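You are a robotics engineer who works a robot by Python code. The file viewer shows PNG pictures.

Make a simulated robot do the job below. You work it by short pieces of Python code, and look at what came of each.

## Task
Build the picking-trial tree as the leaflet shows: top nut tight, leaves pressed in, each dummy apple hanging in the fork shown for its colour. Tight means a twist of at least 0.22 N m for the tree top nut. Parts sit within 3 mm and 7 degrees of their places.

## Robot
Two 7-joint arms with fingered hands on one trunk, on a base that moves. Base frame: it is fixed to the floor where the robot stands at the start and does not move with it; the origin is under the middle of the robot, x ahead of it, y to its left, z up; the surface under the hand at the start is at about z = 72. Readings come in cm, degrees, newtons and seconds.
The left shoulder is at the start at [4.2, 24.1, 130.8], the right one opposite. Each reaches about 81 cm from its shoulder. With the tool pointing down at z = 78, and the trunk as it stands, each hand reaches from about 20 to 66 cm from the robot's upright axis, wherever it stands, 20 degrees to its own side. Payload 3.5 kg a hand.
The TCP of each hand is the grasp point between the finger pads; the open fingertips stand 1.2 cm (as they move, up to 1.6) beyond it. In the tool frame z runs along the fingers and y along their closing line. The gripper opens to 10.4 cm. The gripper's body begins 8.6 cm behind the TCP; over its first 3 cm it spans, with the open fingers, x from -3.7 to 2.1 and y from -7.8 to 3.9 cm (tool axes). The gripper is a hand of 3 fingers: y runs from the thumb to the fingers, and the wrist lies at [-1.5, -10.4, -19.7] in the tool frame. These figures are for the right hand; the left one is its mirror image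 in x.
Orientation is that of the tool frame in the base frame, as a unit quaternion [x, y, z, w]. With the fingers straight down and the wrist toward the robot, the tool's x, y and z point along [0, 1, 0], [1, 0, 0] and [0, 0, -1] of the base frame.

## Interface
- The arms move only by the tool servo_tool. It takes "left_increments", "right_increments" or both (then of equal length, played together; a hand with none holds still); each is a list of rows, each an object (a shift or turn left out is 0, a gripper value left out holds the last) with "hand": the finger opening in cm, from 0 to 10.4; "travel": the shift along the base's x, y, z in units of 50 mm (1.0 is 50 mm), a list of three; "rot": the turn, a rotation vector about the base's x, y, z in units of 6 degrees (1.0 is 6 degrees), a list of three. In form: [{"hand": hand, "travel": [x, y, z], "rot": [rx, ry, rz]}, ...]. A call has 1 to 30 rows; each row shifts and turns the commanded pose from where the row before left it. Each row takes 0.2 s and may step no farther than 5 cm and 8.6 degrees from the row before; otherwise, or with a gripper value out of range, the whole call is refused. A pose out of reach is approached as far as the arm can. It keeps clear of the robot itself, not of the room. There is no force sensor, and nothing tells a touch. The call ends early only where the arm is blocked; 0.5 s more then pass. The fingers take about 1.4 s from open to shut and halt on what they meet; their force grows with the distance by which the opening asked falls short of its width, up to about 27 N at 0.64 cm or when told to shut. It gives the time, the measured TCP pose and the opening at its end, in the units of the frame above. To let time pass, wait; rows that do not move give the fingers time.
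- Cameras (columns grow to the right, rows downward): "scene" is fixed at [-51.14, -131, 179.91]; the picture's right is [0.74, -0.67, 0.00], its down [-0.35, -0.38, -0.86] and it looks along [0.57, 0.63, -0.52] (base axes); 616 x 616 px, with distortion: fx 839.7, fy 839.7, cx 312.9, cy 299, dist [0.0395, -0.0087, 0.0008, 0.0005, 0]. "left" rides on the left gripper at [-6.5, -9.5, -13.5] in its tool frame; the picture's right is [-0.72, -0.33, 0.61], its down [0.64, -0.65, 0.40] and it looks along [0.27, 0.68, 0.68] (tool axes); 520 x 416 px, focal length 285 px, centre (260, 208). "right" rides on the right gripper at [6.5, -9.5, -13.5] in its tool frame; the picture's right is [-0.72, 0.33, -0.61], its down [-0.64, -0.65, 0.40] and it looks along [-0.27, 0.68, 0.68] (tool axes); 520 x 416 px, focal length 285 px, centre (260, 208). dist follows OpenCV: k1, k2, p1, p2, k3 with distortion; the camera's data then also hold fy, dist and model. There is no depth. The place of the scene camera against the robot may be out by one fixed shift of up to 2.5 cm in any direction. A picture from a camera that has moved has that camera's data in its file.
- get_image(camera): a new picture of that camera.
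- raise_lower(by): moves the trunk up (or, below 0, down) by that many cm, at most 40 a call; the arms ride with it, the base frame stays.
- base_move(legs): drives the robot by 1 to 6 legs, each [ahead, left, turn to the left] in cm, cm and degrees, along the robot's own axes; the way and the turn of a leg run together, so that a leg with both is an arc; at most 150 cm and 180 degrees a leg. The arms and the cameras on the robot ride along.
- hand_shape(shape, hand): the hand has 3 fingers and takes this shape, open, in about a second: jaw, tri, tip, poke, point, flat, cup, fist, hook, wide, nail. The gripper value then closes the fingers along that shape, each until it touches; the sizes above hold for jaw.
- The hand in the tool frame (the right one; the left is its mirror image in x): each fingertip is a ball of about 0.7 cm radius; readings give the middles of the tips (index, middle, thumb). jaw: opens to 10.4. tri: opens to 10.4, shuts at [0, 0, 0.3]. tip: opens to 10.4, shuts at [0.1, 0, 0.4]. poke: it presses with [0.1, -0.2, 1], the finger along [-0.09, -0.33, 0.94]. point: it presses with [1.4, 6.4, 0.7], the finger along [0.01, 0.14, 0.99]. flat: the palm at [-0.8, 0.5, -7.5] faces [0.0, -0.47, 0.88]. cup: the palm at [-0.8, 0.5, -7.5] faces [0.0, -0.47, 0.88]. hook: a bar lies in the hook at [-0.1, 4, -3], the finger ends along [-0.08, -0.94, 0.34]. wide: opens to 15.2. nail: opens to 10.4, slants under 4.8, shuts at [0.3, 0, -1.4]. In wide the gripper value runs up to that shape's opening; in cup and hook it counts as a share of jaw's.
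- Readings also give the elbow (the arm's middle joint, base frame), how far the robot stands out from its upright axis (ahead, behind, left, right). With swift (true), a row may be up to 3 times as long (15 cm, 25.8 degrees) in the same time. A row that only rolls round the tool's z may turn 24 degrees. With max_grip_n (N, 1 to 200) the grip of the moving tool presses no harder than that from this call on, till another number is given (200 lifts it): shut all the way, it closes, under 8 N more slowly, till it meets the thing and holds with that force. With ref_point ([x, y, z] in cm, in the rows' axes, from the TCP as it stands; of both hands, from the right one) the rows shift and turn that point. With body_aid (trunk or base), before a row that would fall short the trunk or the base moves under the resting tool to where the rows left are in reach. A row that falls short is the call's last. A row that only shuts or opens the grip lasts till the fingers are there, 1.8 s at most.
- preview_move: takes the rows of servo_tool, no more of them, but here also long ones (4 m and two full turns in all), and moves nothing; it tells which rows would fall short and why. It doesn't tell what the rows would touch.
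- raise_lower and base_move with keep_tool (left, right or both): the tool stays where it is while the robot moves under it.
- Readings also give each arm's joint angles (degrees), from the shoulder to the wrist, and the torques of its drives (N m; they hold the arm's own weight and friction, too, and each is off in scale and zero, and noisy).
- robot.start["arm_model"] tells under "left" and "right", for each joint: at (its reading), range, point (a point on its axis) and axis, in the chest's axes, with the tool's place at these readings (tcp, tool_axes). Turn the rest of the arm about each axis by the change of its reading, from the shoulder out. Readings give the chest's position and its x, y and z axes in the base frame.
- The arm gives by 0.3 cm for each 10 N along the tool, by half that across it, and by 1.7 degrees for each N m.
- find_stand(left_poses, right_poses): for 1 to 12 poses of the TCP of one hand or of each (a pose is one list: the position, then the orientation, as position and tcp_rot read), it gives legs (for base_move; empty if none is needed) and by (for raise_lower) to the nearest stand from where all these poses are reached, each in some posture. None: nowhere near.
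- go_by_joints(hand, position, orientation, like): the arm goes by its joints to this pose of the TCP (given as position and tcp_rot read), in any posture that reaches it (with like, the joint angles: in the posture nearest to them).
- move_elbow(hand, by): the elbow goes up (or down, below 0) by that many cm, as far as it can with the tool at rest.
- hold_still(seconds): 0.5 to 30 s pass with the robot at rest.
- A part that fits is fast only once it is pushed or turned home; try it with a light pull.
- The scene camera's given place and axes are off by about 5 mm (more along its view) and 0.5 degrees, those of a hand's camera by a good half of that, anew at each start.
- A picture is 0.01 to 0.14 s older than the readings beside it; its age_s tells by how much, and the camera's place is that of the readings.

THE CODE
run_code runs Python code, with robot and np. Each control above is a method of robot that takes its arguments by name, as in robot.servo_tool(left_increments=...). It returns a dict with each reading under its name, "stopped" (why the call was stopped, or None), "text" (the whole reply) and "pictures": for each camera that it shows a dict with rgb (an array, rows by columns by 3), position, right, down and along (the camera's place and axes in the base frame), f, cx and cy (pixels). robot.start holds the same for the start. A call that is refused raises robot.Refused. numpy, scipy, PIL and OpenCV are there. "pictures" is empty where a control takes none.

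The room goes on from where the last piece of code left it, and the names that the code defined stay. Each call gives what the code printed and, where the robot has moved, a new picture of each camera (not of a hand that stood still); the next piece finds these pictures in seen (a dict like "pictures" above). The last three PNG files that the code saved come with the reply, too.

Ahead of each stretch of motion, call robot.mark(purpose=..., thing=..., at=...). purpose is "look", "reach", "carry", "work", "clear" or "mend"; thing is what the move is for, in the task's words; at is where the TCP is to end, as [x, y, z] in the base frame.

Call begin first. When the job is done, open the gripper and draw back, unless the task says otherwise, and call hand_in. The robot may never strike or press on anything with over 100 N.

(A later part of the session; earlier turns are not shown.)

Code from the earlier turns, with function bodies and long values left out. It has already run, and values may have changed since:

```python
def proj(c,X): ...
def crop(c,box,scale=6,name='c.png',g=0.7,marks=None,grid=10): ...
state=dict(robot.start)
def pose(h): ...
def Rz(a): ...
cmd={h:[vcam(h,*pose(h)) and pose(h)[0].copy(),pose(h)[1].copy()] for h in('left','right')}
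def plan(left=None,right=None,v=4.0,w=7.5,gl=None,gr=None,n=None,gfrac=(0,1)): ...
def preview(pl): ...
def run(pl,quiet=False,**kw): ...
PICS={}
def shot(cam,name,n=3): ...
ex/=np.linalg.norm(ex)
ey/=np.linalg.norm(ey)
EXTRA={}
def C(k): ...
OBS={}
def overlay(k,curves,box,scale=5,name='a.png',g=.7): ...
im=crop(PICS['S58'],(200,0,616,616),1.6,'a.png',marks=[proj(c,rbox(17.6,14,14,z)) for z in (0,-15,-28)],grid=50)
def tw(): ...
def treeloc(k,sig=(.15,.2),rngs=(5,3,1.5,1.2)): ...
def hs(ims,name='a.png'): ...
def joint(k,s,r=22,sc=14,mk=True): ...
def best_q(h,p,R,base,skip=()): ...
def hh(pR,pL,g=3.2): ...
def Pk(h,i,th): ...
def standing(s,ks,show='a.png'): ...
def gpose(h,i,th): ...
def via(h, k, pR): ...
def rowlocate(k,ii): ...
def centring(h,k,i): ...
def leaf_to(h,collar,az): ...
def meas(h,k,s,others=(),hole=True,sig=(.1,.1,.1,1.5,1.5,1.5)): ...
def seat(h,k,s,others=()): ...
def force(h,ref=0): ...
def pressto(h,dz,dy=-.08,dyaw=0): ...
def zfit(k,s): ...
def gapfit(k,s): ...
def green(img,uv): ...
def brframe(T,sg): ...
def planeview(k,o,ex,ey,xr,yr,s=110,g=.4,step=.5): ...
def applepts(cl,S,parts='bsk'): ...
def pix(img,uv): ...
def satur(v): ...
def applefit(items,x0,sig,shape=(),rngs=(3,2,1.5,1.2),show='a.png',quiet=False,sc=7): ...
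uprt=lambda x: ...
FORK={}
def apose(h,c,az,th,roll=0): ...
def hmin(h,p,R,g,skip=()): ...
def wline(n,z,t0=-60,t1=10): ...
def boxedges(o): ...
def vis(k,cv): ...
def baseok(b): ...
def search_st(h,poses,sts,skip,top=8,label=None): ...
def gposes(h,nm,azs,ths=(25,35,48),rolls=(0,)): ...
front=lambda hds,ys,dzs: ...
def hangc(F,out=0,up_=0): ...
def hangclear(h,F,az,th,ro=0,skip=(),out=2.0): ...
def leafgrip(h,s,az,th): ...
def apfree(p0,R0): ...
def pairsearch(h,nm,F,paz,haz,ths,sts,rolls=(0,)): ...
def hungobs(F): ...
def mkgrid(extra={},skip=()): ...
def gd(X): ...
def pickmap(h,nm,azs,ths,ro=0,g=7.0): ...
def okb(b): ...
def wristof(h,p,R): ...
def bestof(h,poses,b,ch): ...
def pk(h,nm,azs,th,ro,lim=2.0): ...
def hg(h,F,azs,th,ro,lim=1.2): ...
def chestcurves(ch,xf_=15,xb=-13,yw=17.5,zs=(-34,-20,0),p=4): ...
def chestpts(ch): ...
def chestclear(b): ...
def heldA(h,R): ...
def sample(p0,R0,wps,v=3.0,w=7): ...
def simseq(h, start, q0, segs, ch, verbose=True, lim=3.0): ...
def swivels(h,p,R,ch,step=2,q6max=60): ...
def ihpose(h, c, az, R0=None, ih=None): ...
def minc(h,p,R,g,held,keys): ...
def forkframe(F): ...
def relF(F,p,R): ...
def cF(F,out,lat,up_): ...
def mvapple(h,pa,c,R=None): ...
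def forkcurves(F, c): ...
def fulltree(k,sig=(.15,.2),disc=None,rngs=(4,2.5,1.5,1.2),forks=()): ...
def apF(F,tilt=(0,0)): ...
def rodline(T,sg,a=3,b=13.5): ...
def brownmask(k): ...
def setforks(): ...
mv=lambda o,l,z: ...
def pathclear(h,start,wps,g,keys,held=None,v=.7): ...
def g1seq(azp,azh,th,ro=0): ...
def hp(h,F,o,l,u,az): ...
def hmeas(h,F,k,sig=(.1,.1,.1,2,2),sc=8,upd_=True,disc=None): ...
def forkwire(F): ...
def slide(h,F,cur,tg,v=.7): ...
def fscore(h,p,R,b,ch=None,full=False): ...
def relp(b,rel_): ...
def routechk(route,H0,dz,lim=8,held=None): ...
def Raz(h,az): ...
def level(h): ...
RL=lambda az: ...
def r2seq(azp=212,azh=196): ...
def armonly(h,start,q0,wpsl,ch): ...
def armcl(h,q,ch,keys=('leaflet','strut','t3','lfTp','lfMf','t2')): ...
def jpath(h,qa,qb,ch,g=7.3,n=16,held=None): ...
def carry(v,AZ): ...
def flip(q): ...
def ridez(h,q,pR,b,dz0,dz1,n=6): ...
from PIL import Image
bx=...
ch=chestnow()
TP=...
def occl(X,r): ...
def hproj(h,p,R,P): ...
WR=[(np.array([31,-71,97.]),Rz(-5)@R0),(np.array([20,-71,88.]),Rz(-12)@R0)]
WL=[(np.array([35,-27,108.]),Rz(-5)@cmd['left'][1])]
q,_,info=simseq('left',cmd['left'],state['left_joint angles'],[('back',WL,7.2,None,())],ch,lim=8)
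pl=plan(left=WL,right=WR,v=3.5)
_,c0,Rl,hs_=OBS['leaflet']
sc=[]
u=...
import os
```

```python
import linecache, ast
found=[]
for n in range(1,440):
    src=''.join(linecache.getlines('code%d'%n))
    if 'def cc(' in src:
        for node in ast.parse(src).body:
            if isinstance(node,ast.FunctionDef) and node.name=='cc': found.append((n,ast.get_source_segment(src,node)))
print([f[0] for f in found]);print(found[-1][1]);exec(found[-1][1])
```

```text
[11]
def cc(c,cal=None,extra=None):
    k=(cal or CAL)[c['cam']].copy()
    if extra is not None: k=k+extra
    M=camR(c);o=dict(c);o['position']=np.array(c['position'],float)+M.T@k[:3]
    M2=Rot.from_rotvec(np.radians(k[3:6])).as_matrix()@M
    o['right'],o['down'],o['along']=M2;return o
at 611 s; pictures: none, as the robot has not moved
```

```python
treeloc('R205')
applefit([('R205',apF('LR'),'bsk'),('S205',apF('LR'),'bsk')],[0]*5,(.3,.3,.3,3,3),show=None)
u=proj(C('R205'),FORK['LR'][0]);bx=(u[0]-35,u[1]-25,u[0]+35,u[1]+65)
hs([overlay('R205',forkwire('LR'),bx,10,None,.45),overlay('R205',[],bx,10,None,.45)],'a.png')
ex_=Rl[:,0];ey_=-Rl[:,1] if Rl[2,1]<0 else Rl[:,1]
im=planeview('L0',c0,ex_,ey_,(-22,22),(-16,16),s=40,g=.8,step=5);Image.fromarray(im).save('b.png')
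sc2=[]
for k,c_ in PICS.items():
    try:
        cam_=C(k);P_=np.array([c0+ex_*a+ey_*-9.5 for a in(-3,5,12,18)])
        z=(P_-cam_['position'])@cam_['along']
        if z.min()<3: continue
        u=proj(cam_,P_);H_,W_=c_['rgb'].shape[:2];ins=((u>0)&(u<[W_,H_])).all(1).sum()
        sc2.append((int(ins),round(float(cam_['f']/np.linalg.norm(P_.mean(0)-cam_['position'])),1),k))
    except Exception as e_: pass
print(sorted(sc2,reverse=True)[:25],len(PICS))
```

```text
locate R205 [ 0.03  0.14 -0.02  0.08 -0.04  0.04] [29, 0, 0, 12] med 0.18
apple [-0.136, -0.096, 0.113, -0.33, 0.503] sd [0.019, 0.044, 0.028, 0.335, 0.483] {} [('R205', 65, 0.22), ('S205', 44, 0.22)]
[(4, 10.3, 'R13'), (4, 10.1, 'L156'), (4, 8.9, 'R3'), (4, 8.9, 'R2'), (4, 8.8, 'R12'), (4, 8.5, 'R176'), (4, 8.0, 'L199'), (4, 7.9, 'R1'), (4, 7.4, 'L133'), (4, 7.2, 'L167'), (4, 7.2, 'L166'), (4, 6.2, 'L181'), (4, 6.1, 'R133'), (4, 5.8, 'L185'), (4, 5.6, 'L184'), (4, 5.5, 'L183'), (4, 5.4, 'L182'), (4, 5.2, 'R48'), (4, 5.1, 'L110'), (4, 5.1, 'L109'), (4, 5.1, 'L108'), (4, 5.1, 'L107'), (4, 5.0, 'L106'), (4, 4.9, 'R96'), (4, 4.9, 'R105')] 402
at 611 s; pictures: a.png, b.png
```

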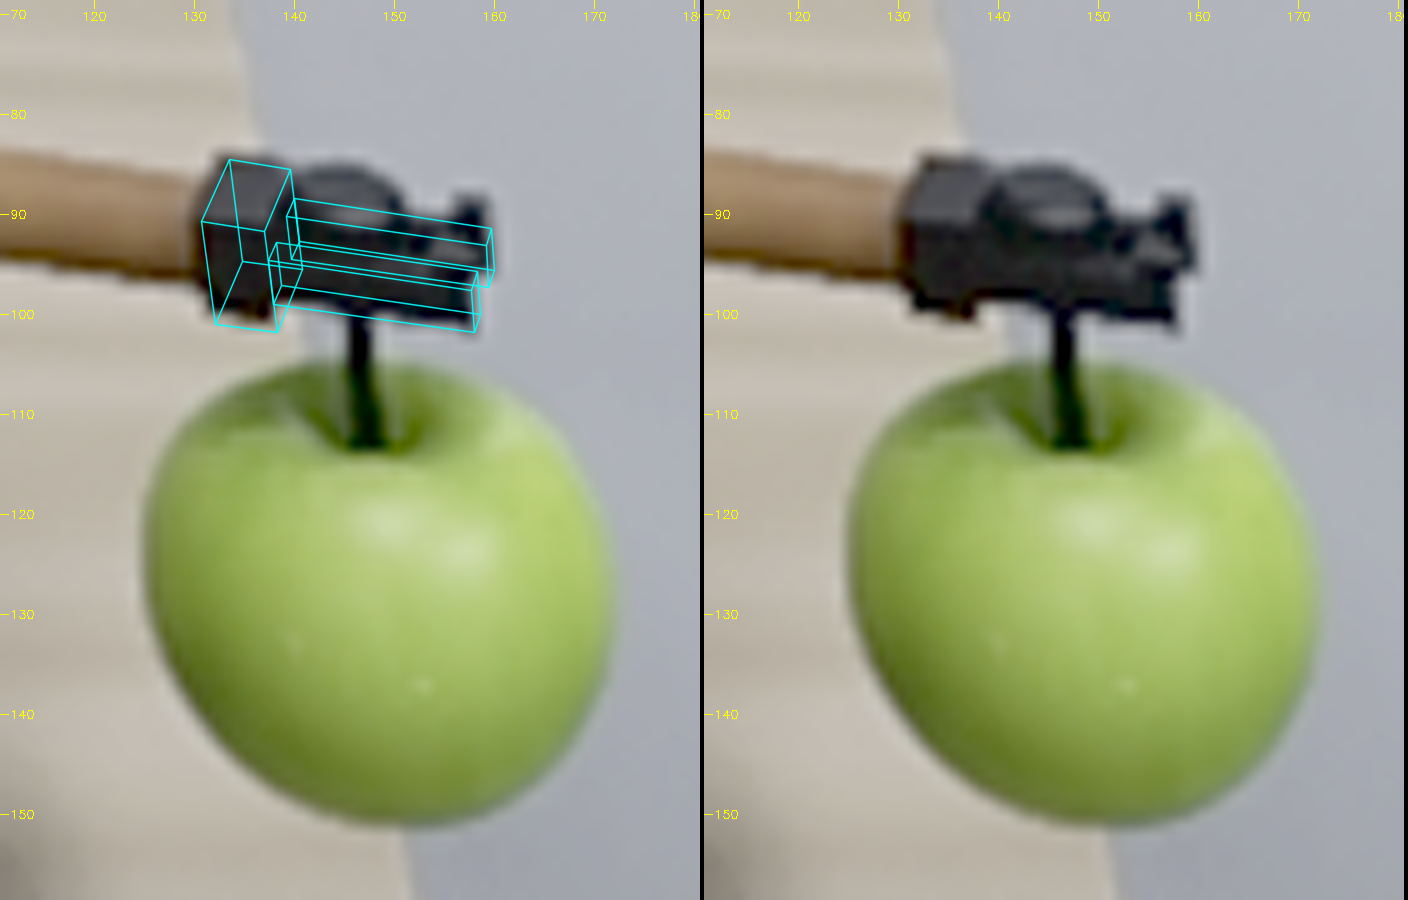

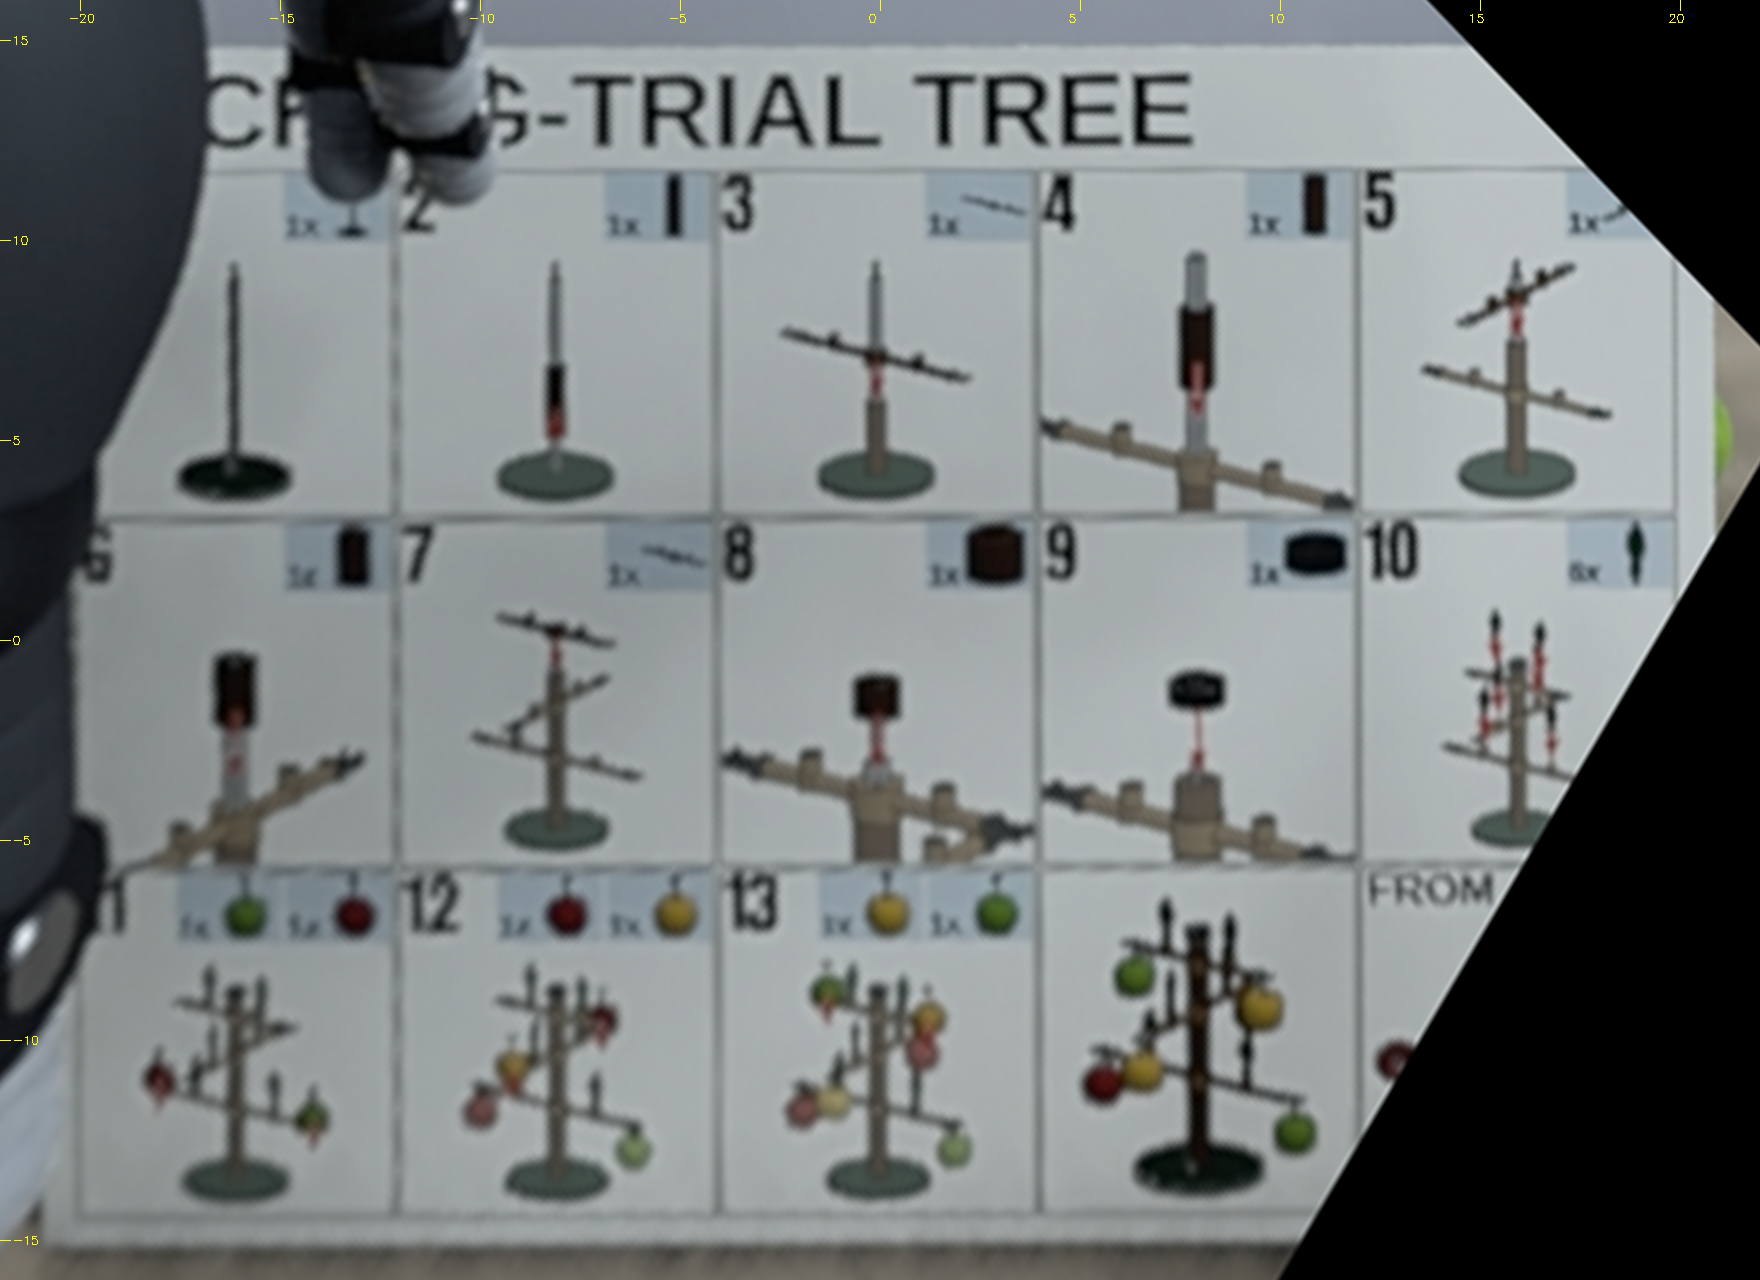

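```python
ims=[planeview(k,c0,ex_,ey_,(3.5,20.5),(-15,-5),s=52,g=.8,step=5) for k in ('R13','L156','R3','R176')]
Image.fromarray(np.vstack([np.hstack(ims[:2]),np.hstack(ims[2:])])).save('a.png')
T_=[]
for nm_ in ['lfLp','lfLm','lfMf','lfMn','lfTp','lfTm']:
    print(nm_,OBS[nm_])
```

```text
lfLp ('box', array([ 47.1 , -41.8 ,  90.35]), array([[ 0.13, -0.99,  0.  ],
       [ 0.99,  0.13,  0.  ],
       [ 0.  ,  0.  ,  1.  ]]), array([1.2, 0.3, 3.1]))
lfLm ('box', array([ 45.2 , -56.68,  90.35]), array([[ 0.13, -0.99,  0.  ],
       [ 0.99,  0.13,  0.  ],
       [ 0.  ,  0.  ,  1.  ]]), array([1.2, 0.3, 3.1]))
lfMf ('box', array([ 52.36, -49.94,  99.53]), array([[ 0.99,  0.11,  0.  ],
       [-0.11,  0.99, -0.  ],
       [-0.  ,  0.  ,  1.  ]]), array([1.2, 0.3, 3.1]))
lfMn ('box', array([ 39.94, -48.54,  99.53]), array([[ 0.99,  0.11,  0.  ],
       [-0.11,  0.99, -0.  ],
       [-0.  ,  0.  ,  1.  ]]), array([1.2, 0.3, 3.1]))
lfTp ('box', array([ 46.98, -44.31, 106.25]), array([[ 0.16, -0.99,  0.  ],
       [ 0.99,  0.16,  0.  ],
       [ 0.  ,  0.  ,  1.  ]]), array([1.2, 0.3, 3.1]))
lfTm ('box', array([ 45.32, -54.17, 106.25]), array([[ 0.16, -0.99,  0.  ],
       [ 0.99,  0.16,  0.  ],
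       [ 0.  ,  0.  ,  1.  ]]), array([1.2, 0.3, 3.1]))
at 611 s; pictures: a.png
```

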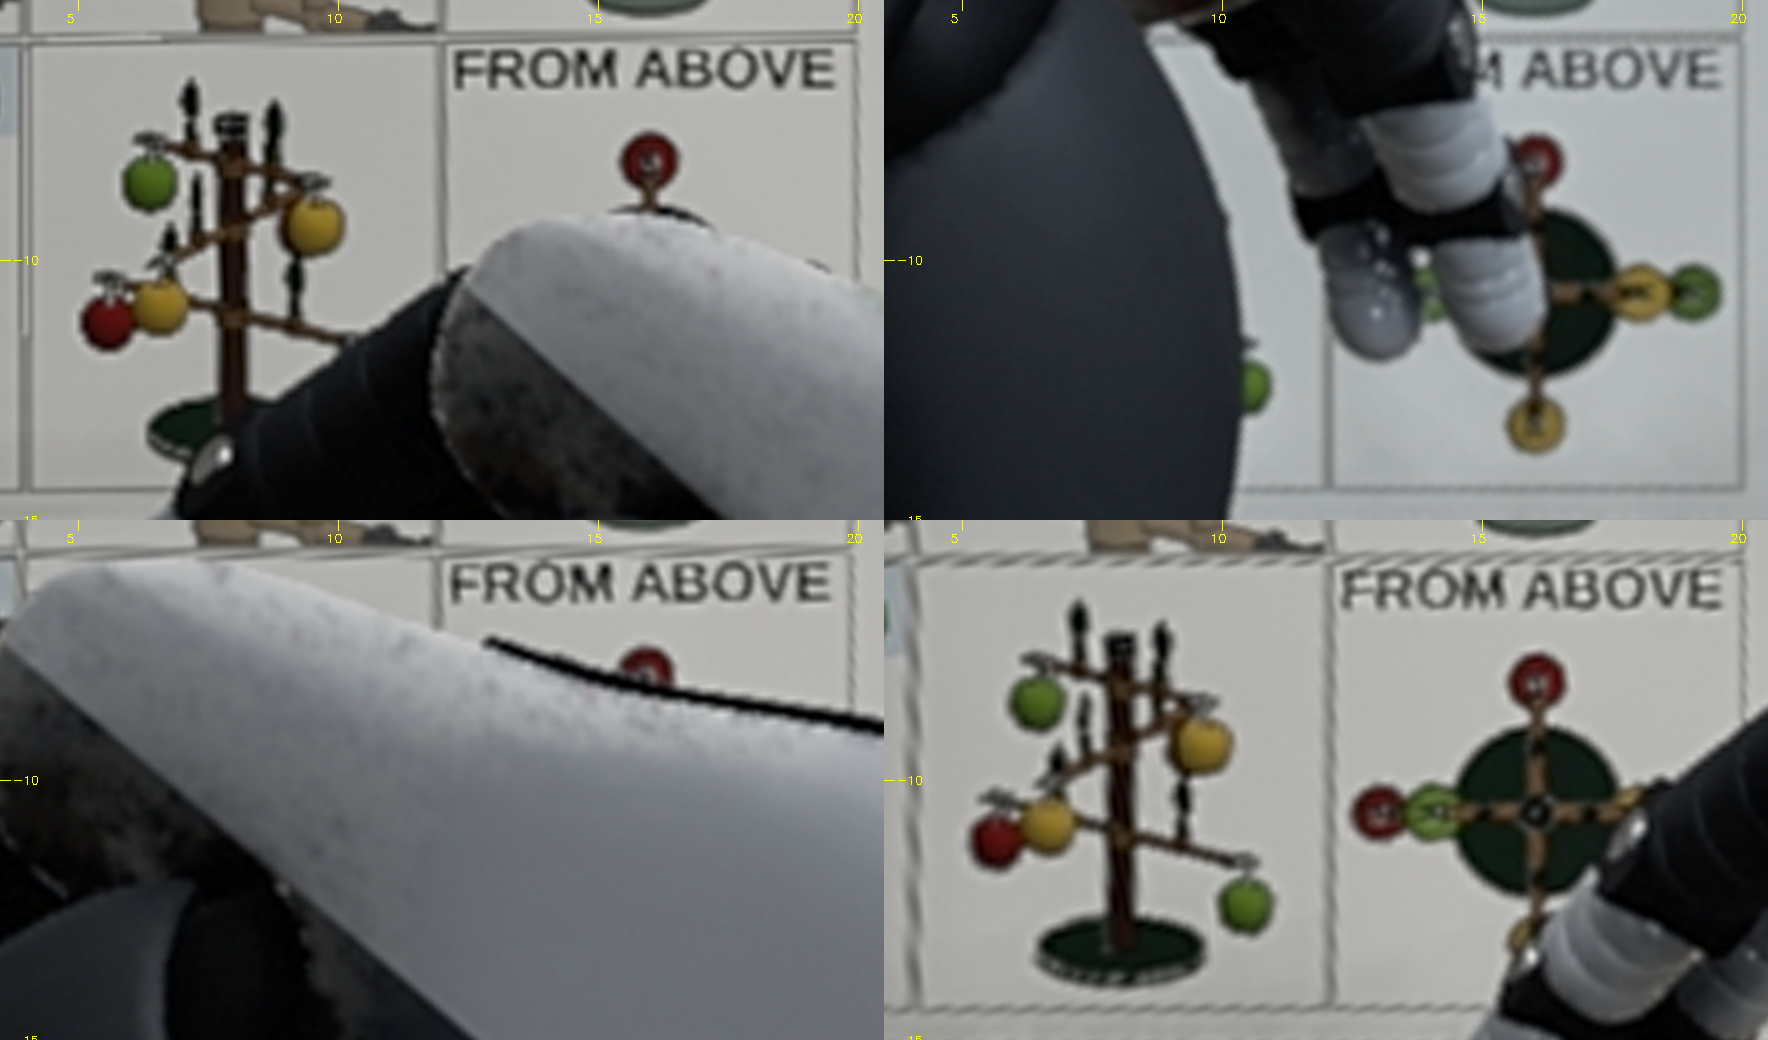

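Request:
hand_in()

```text
Handed in.
```

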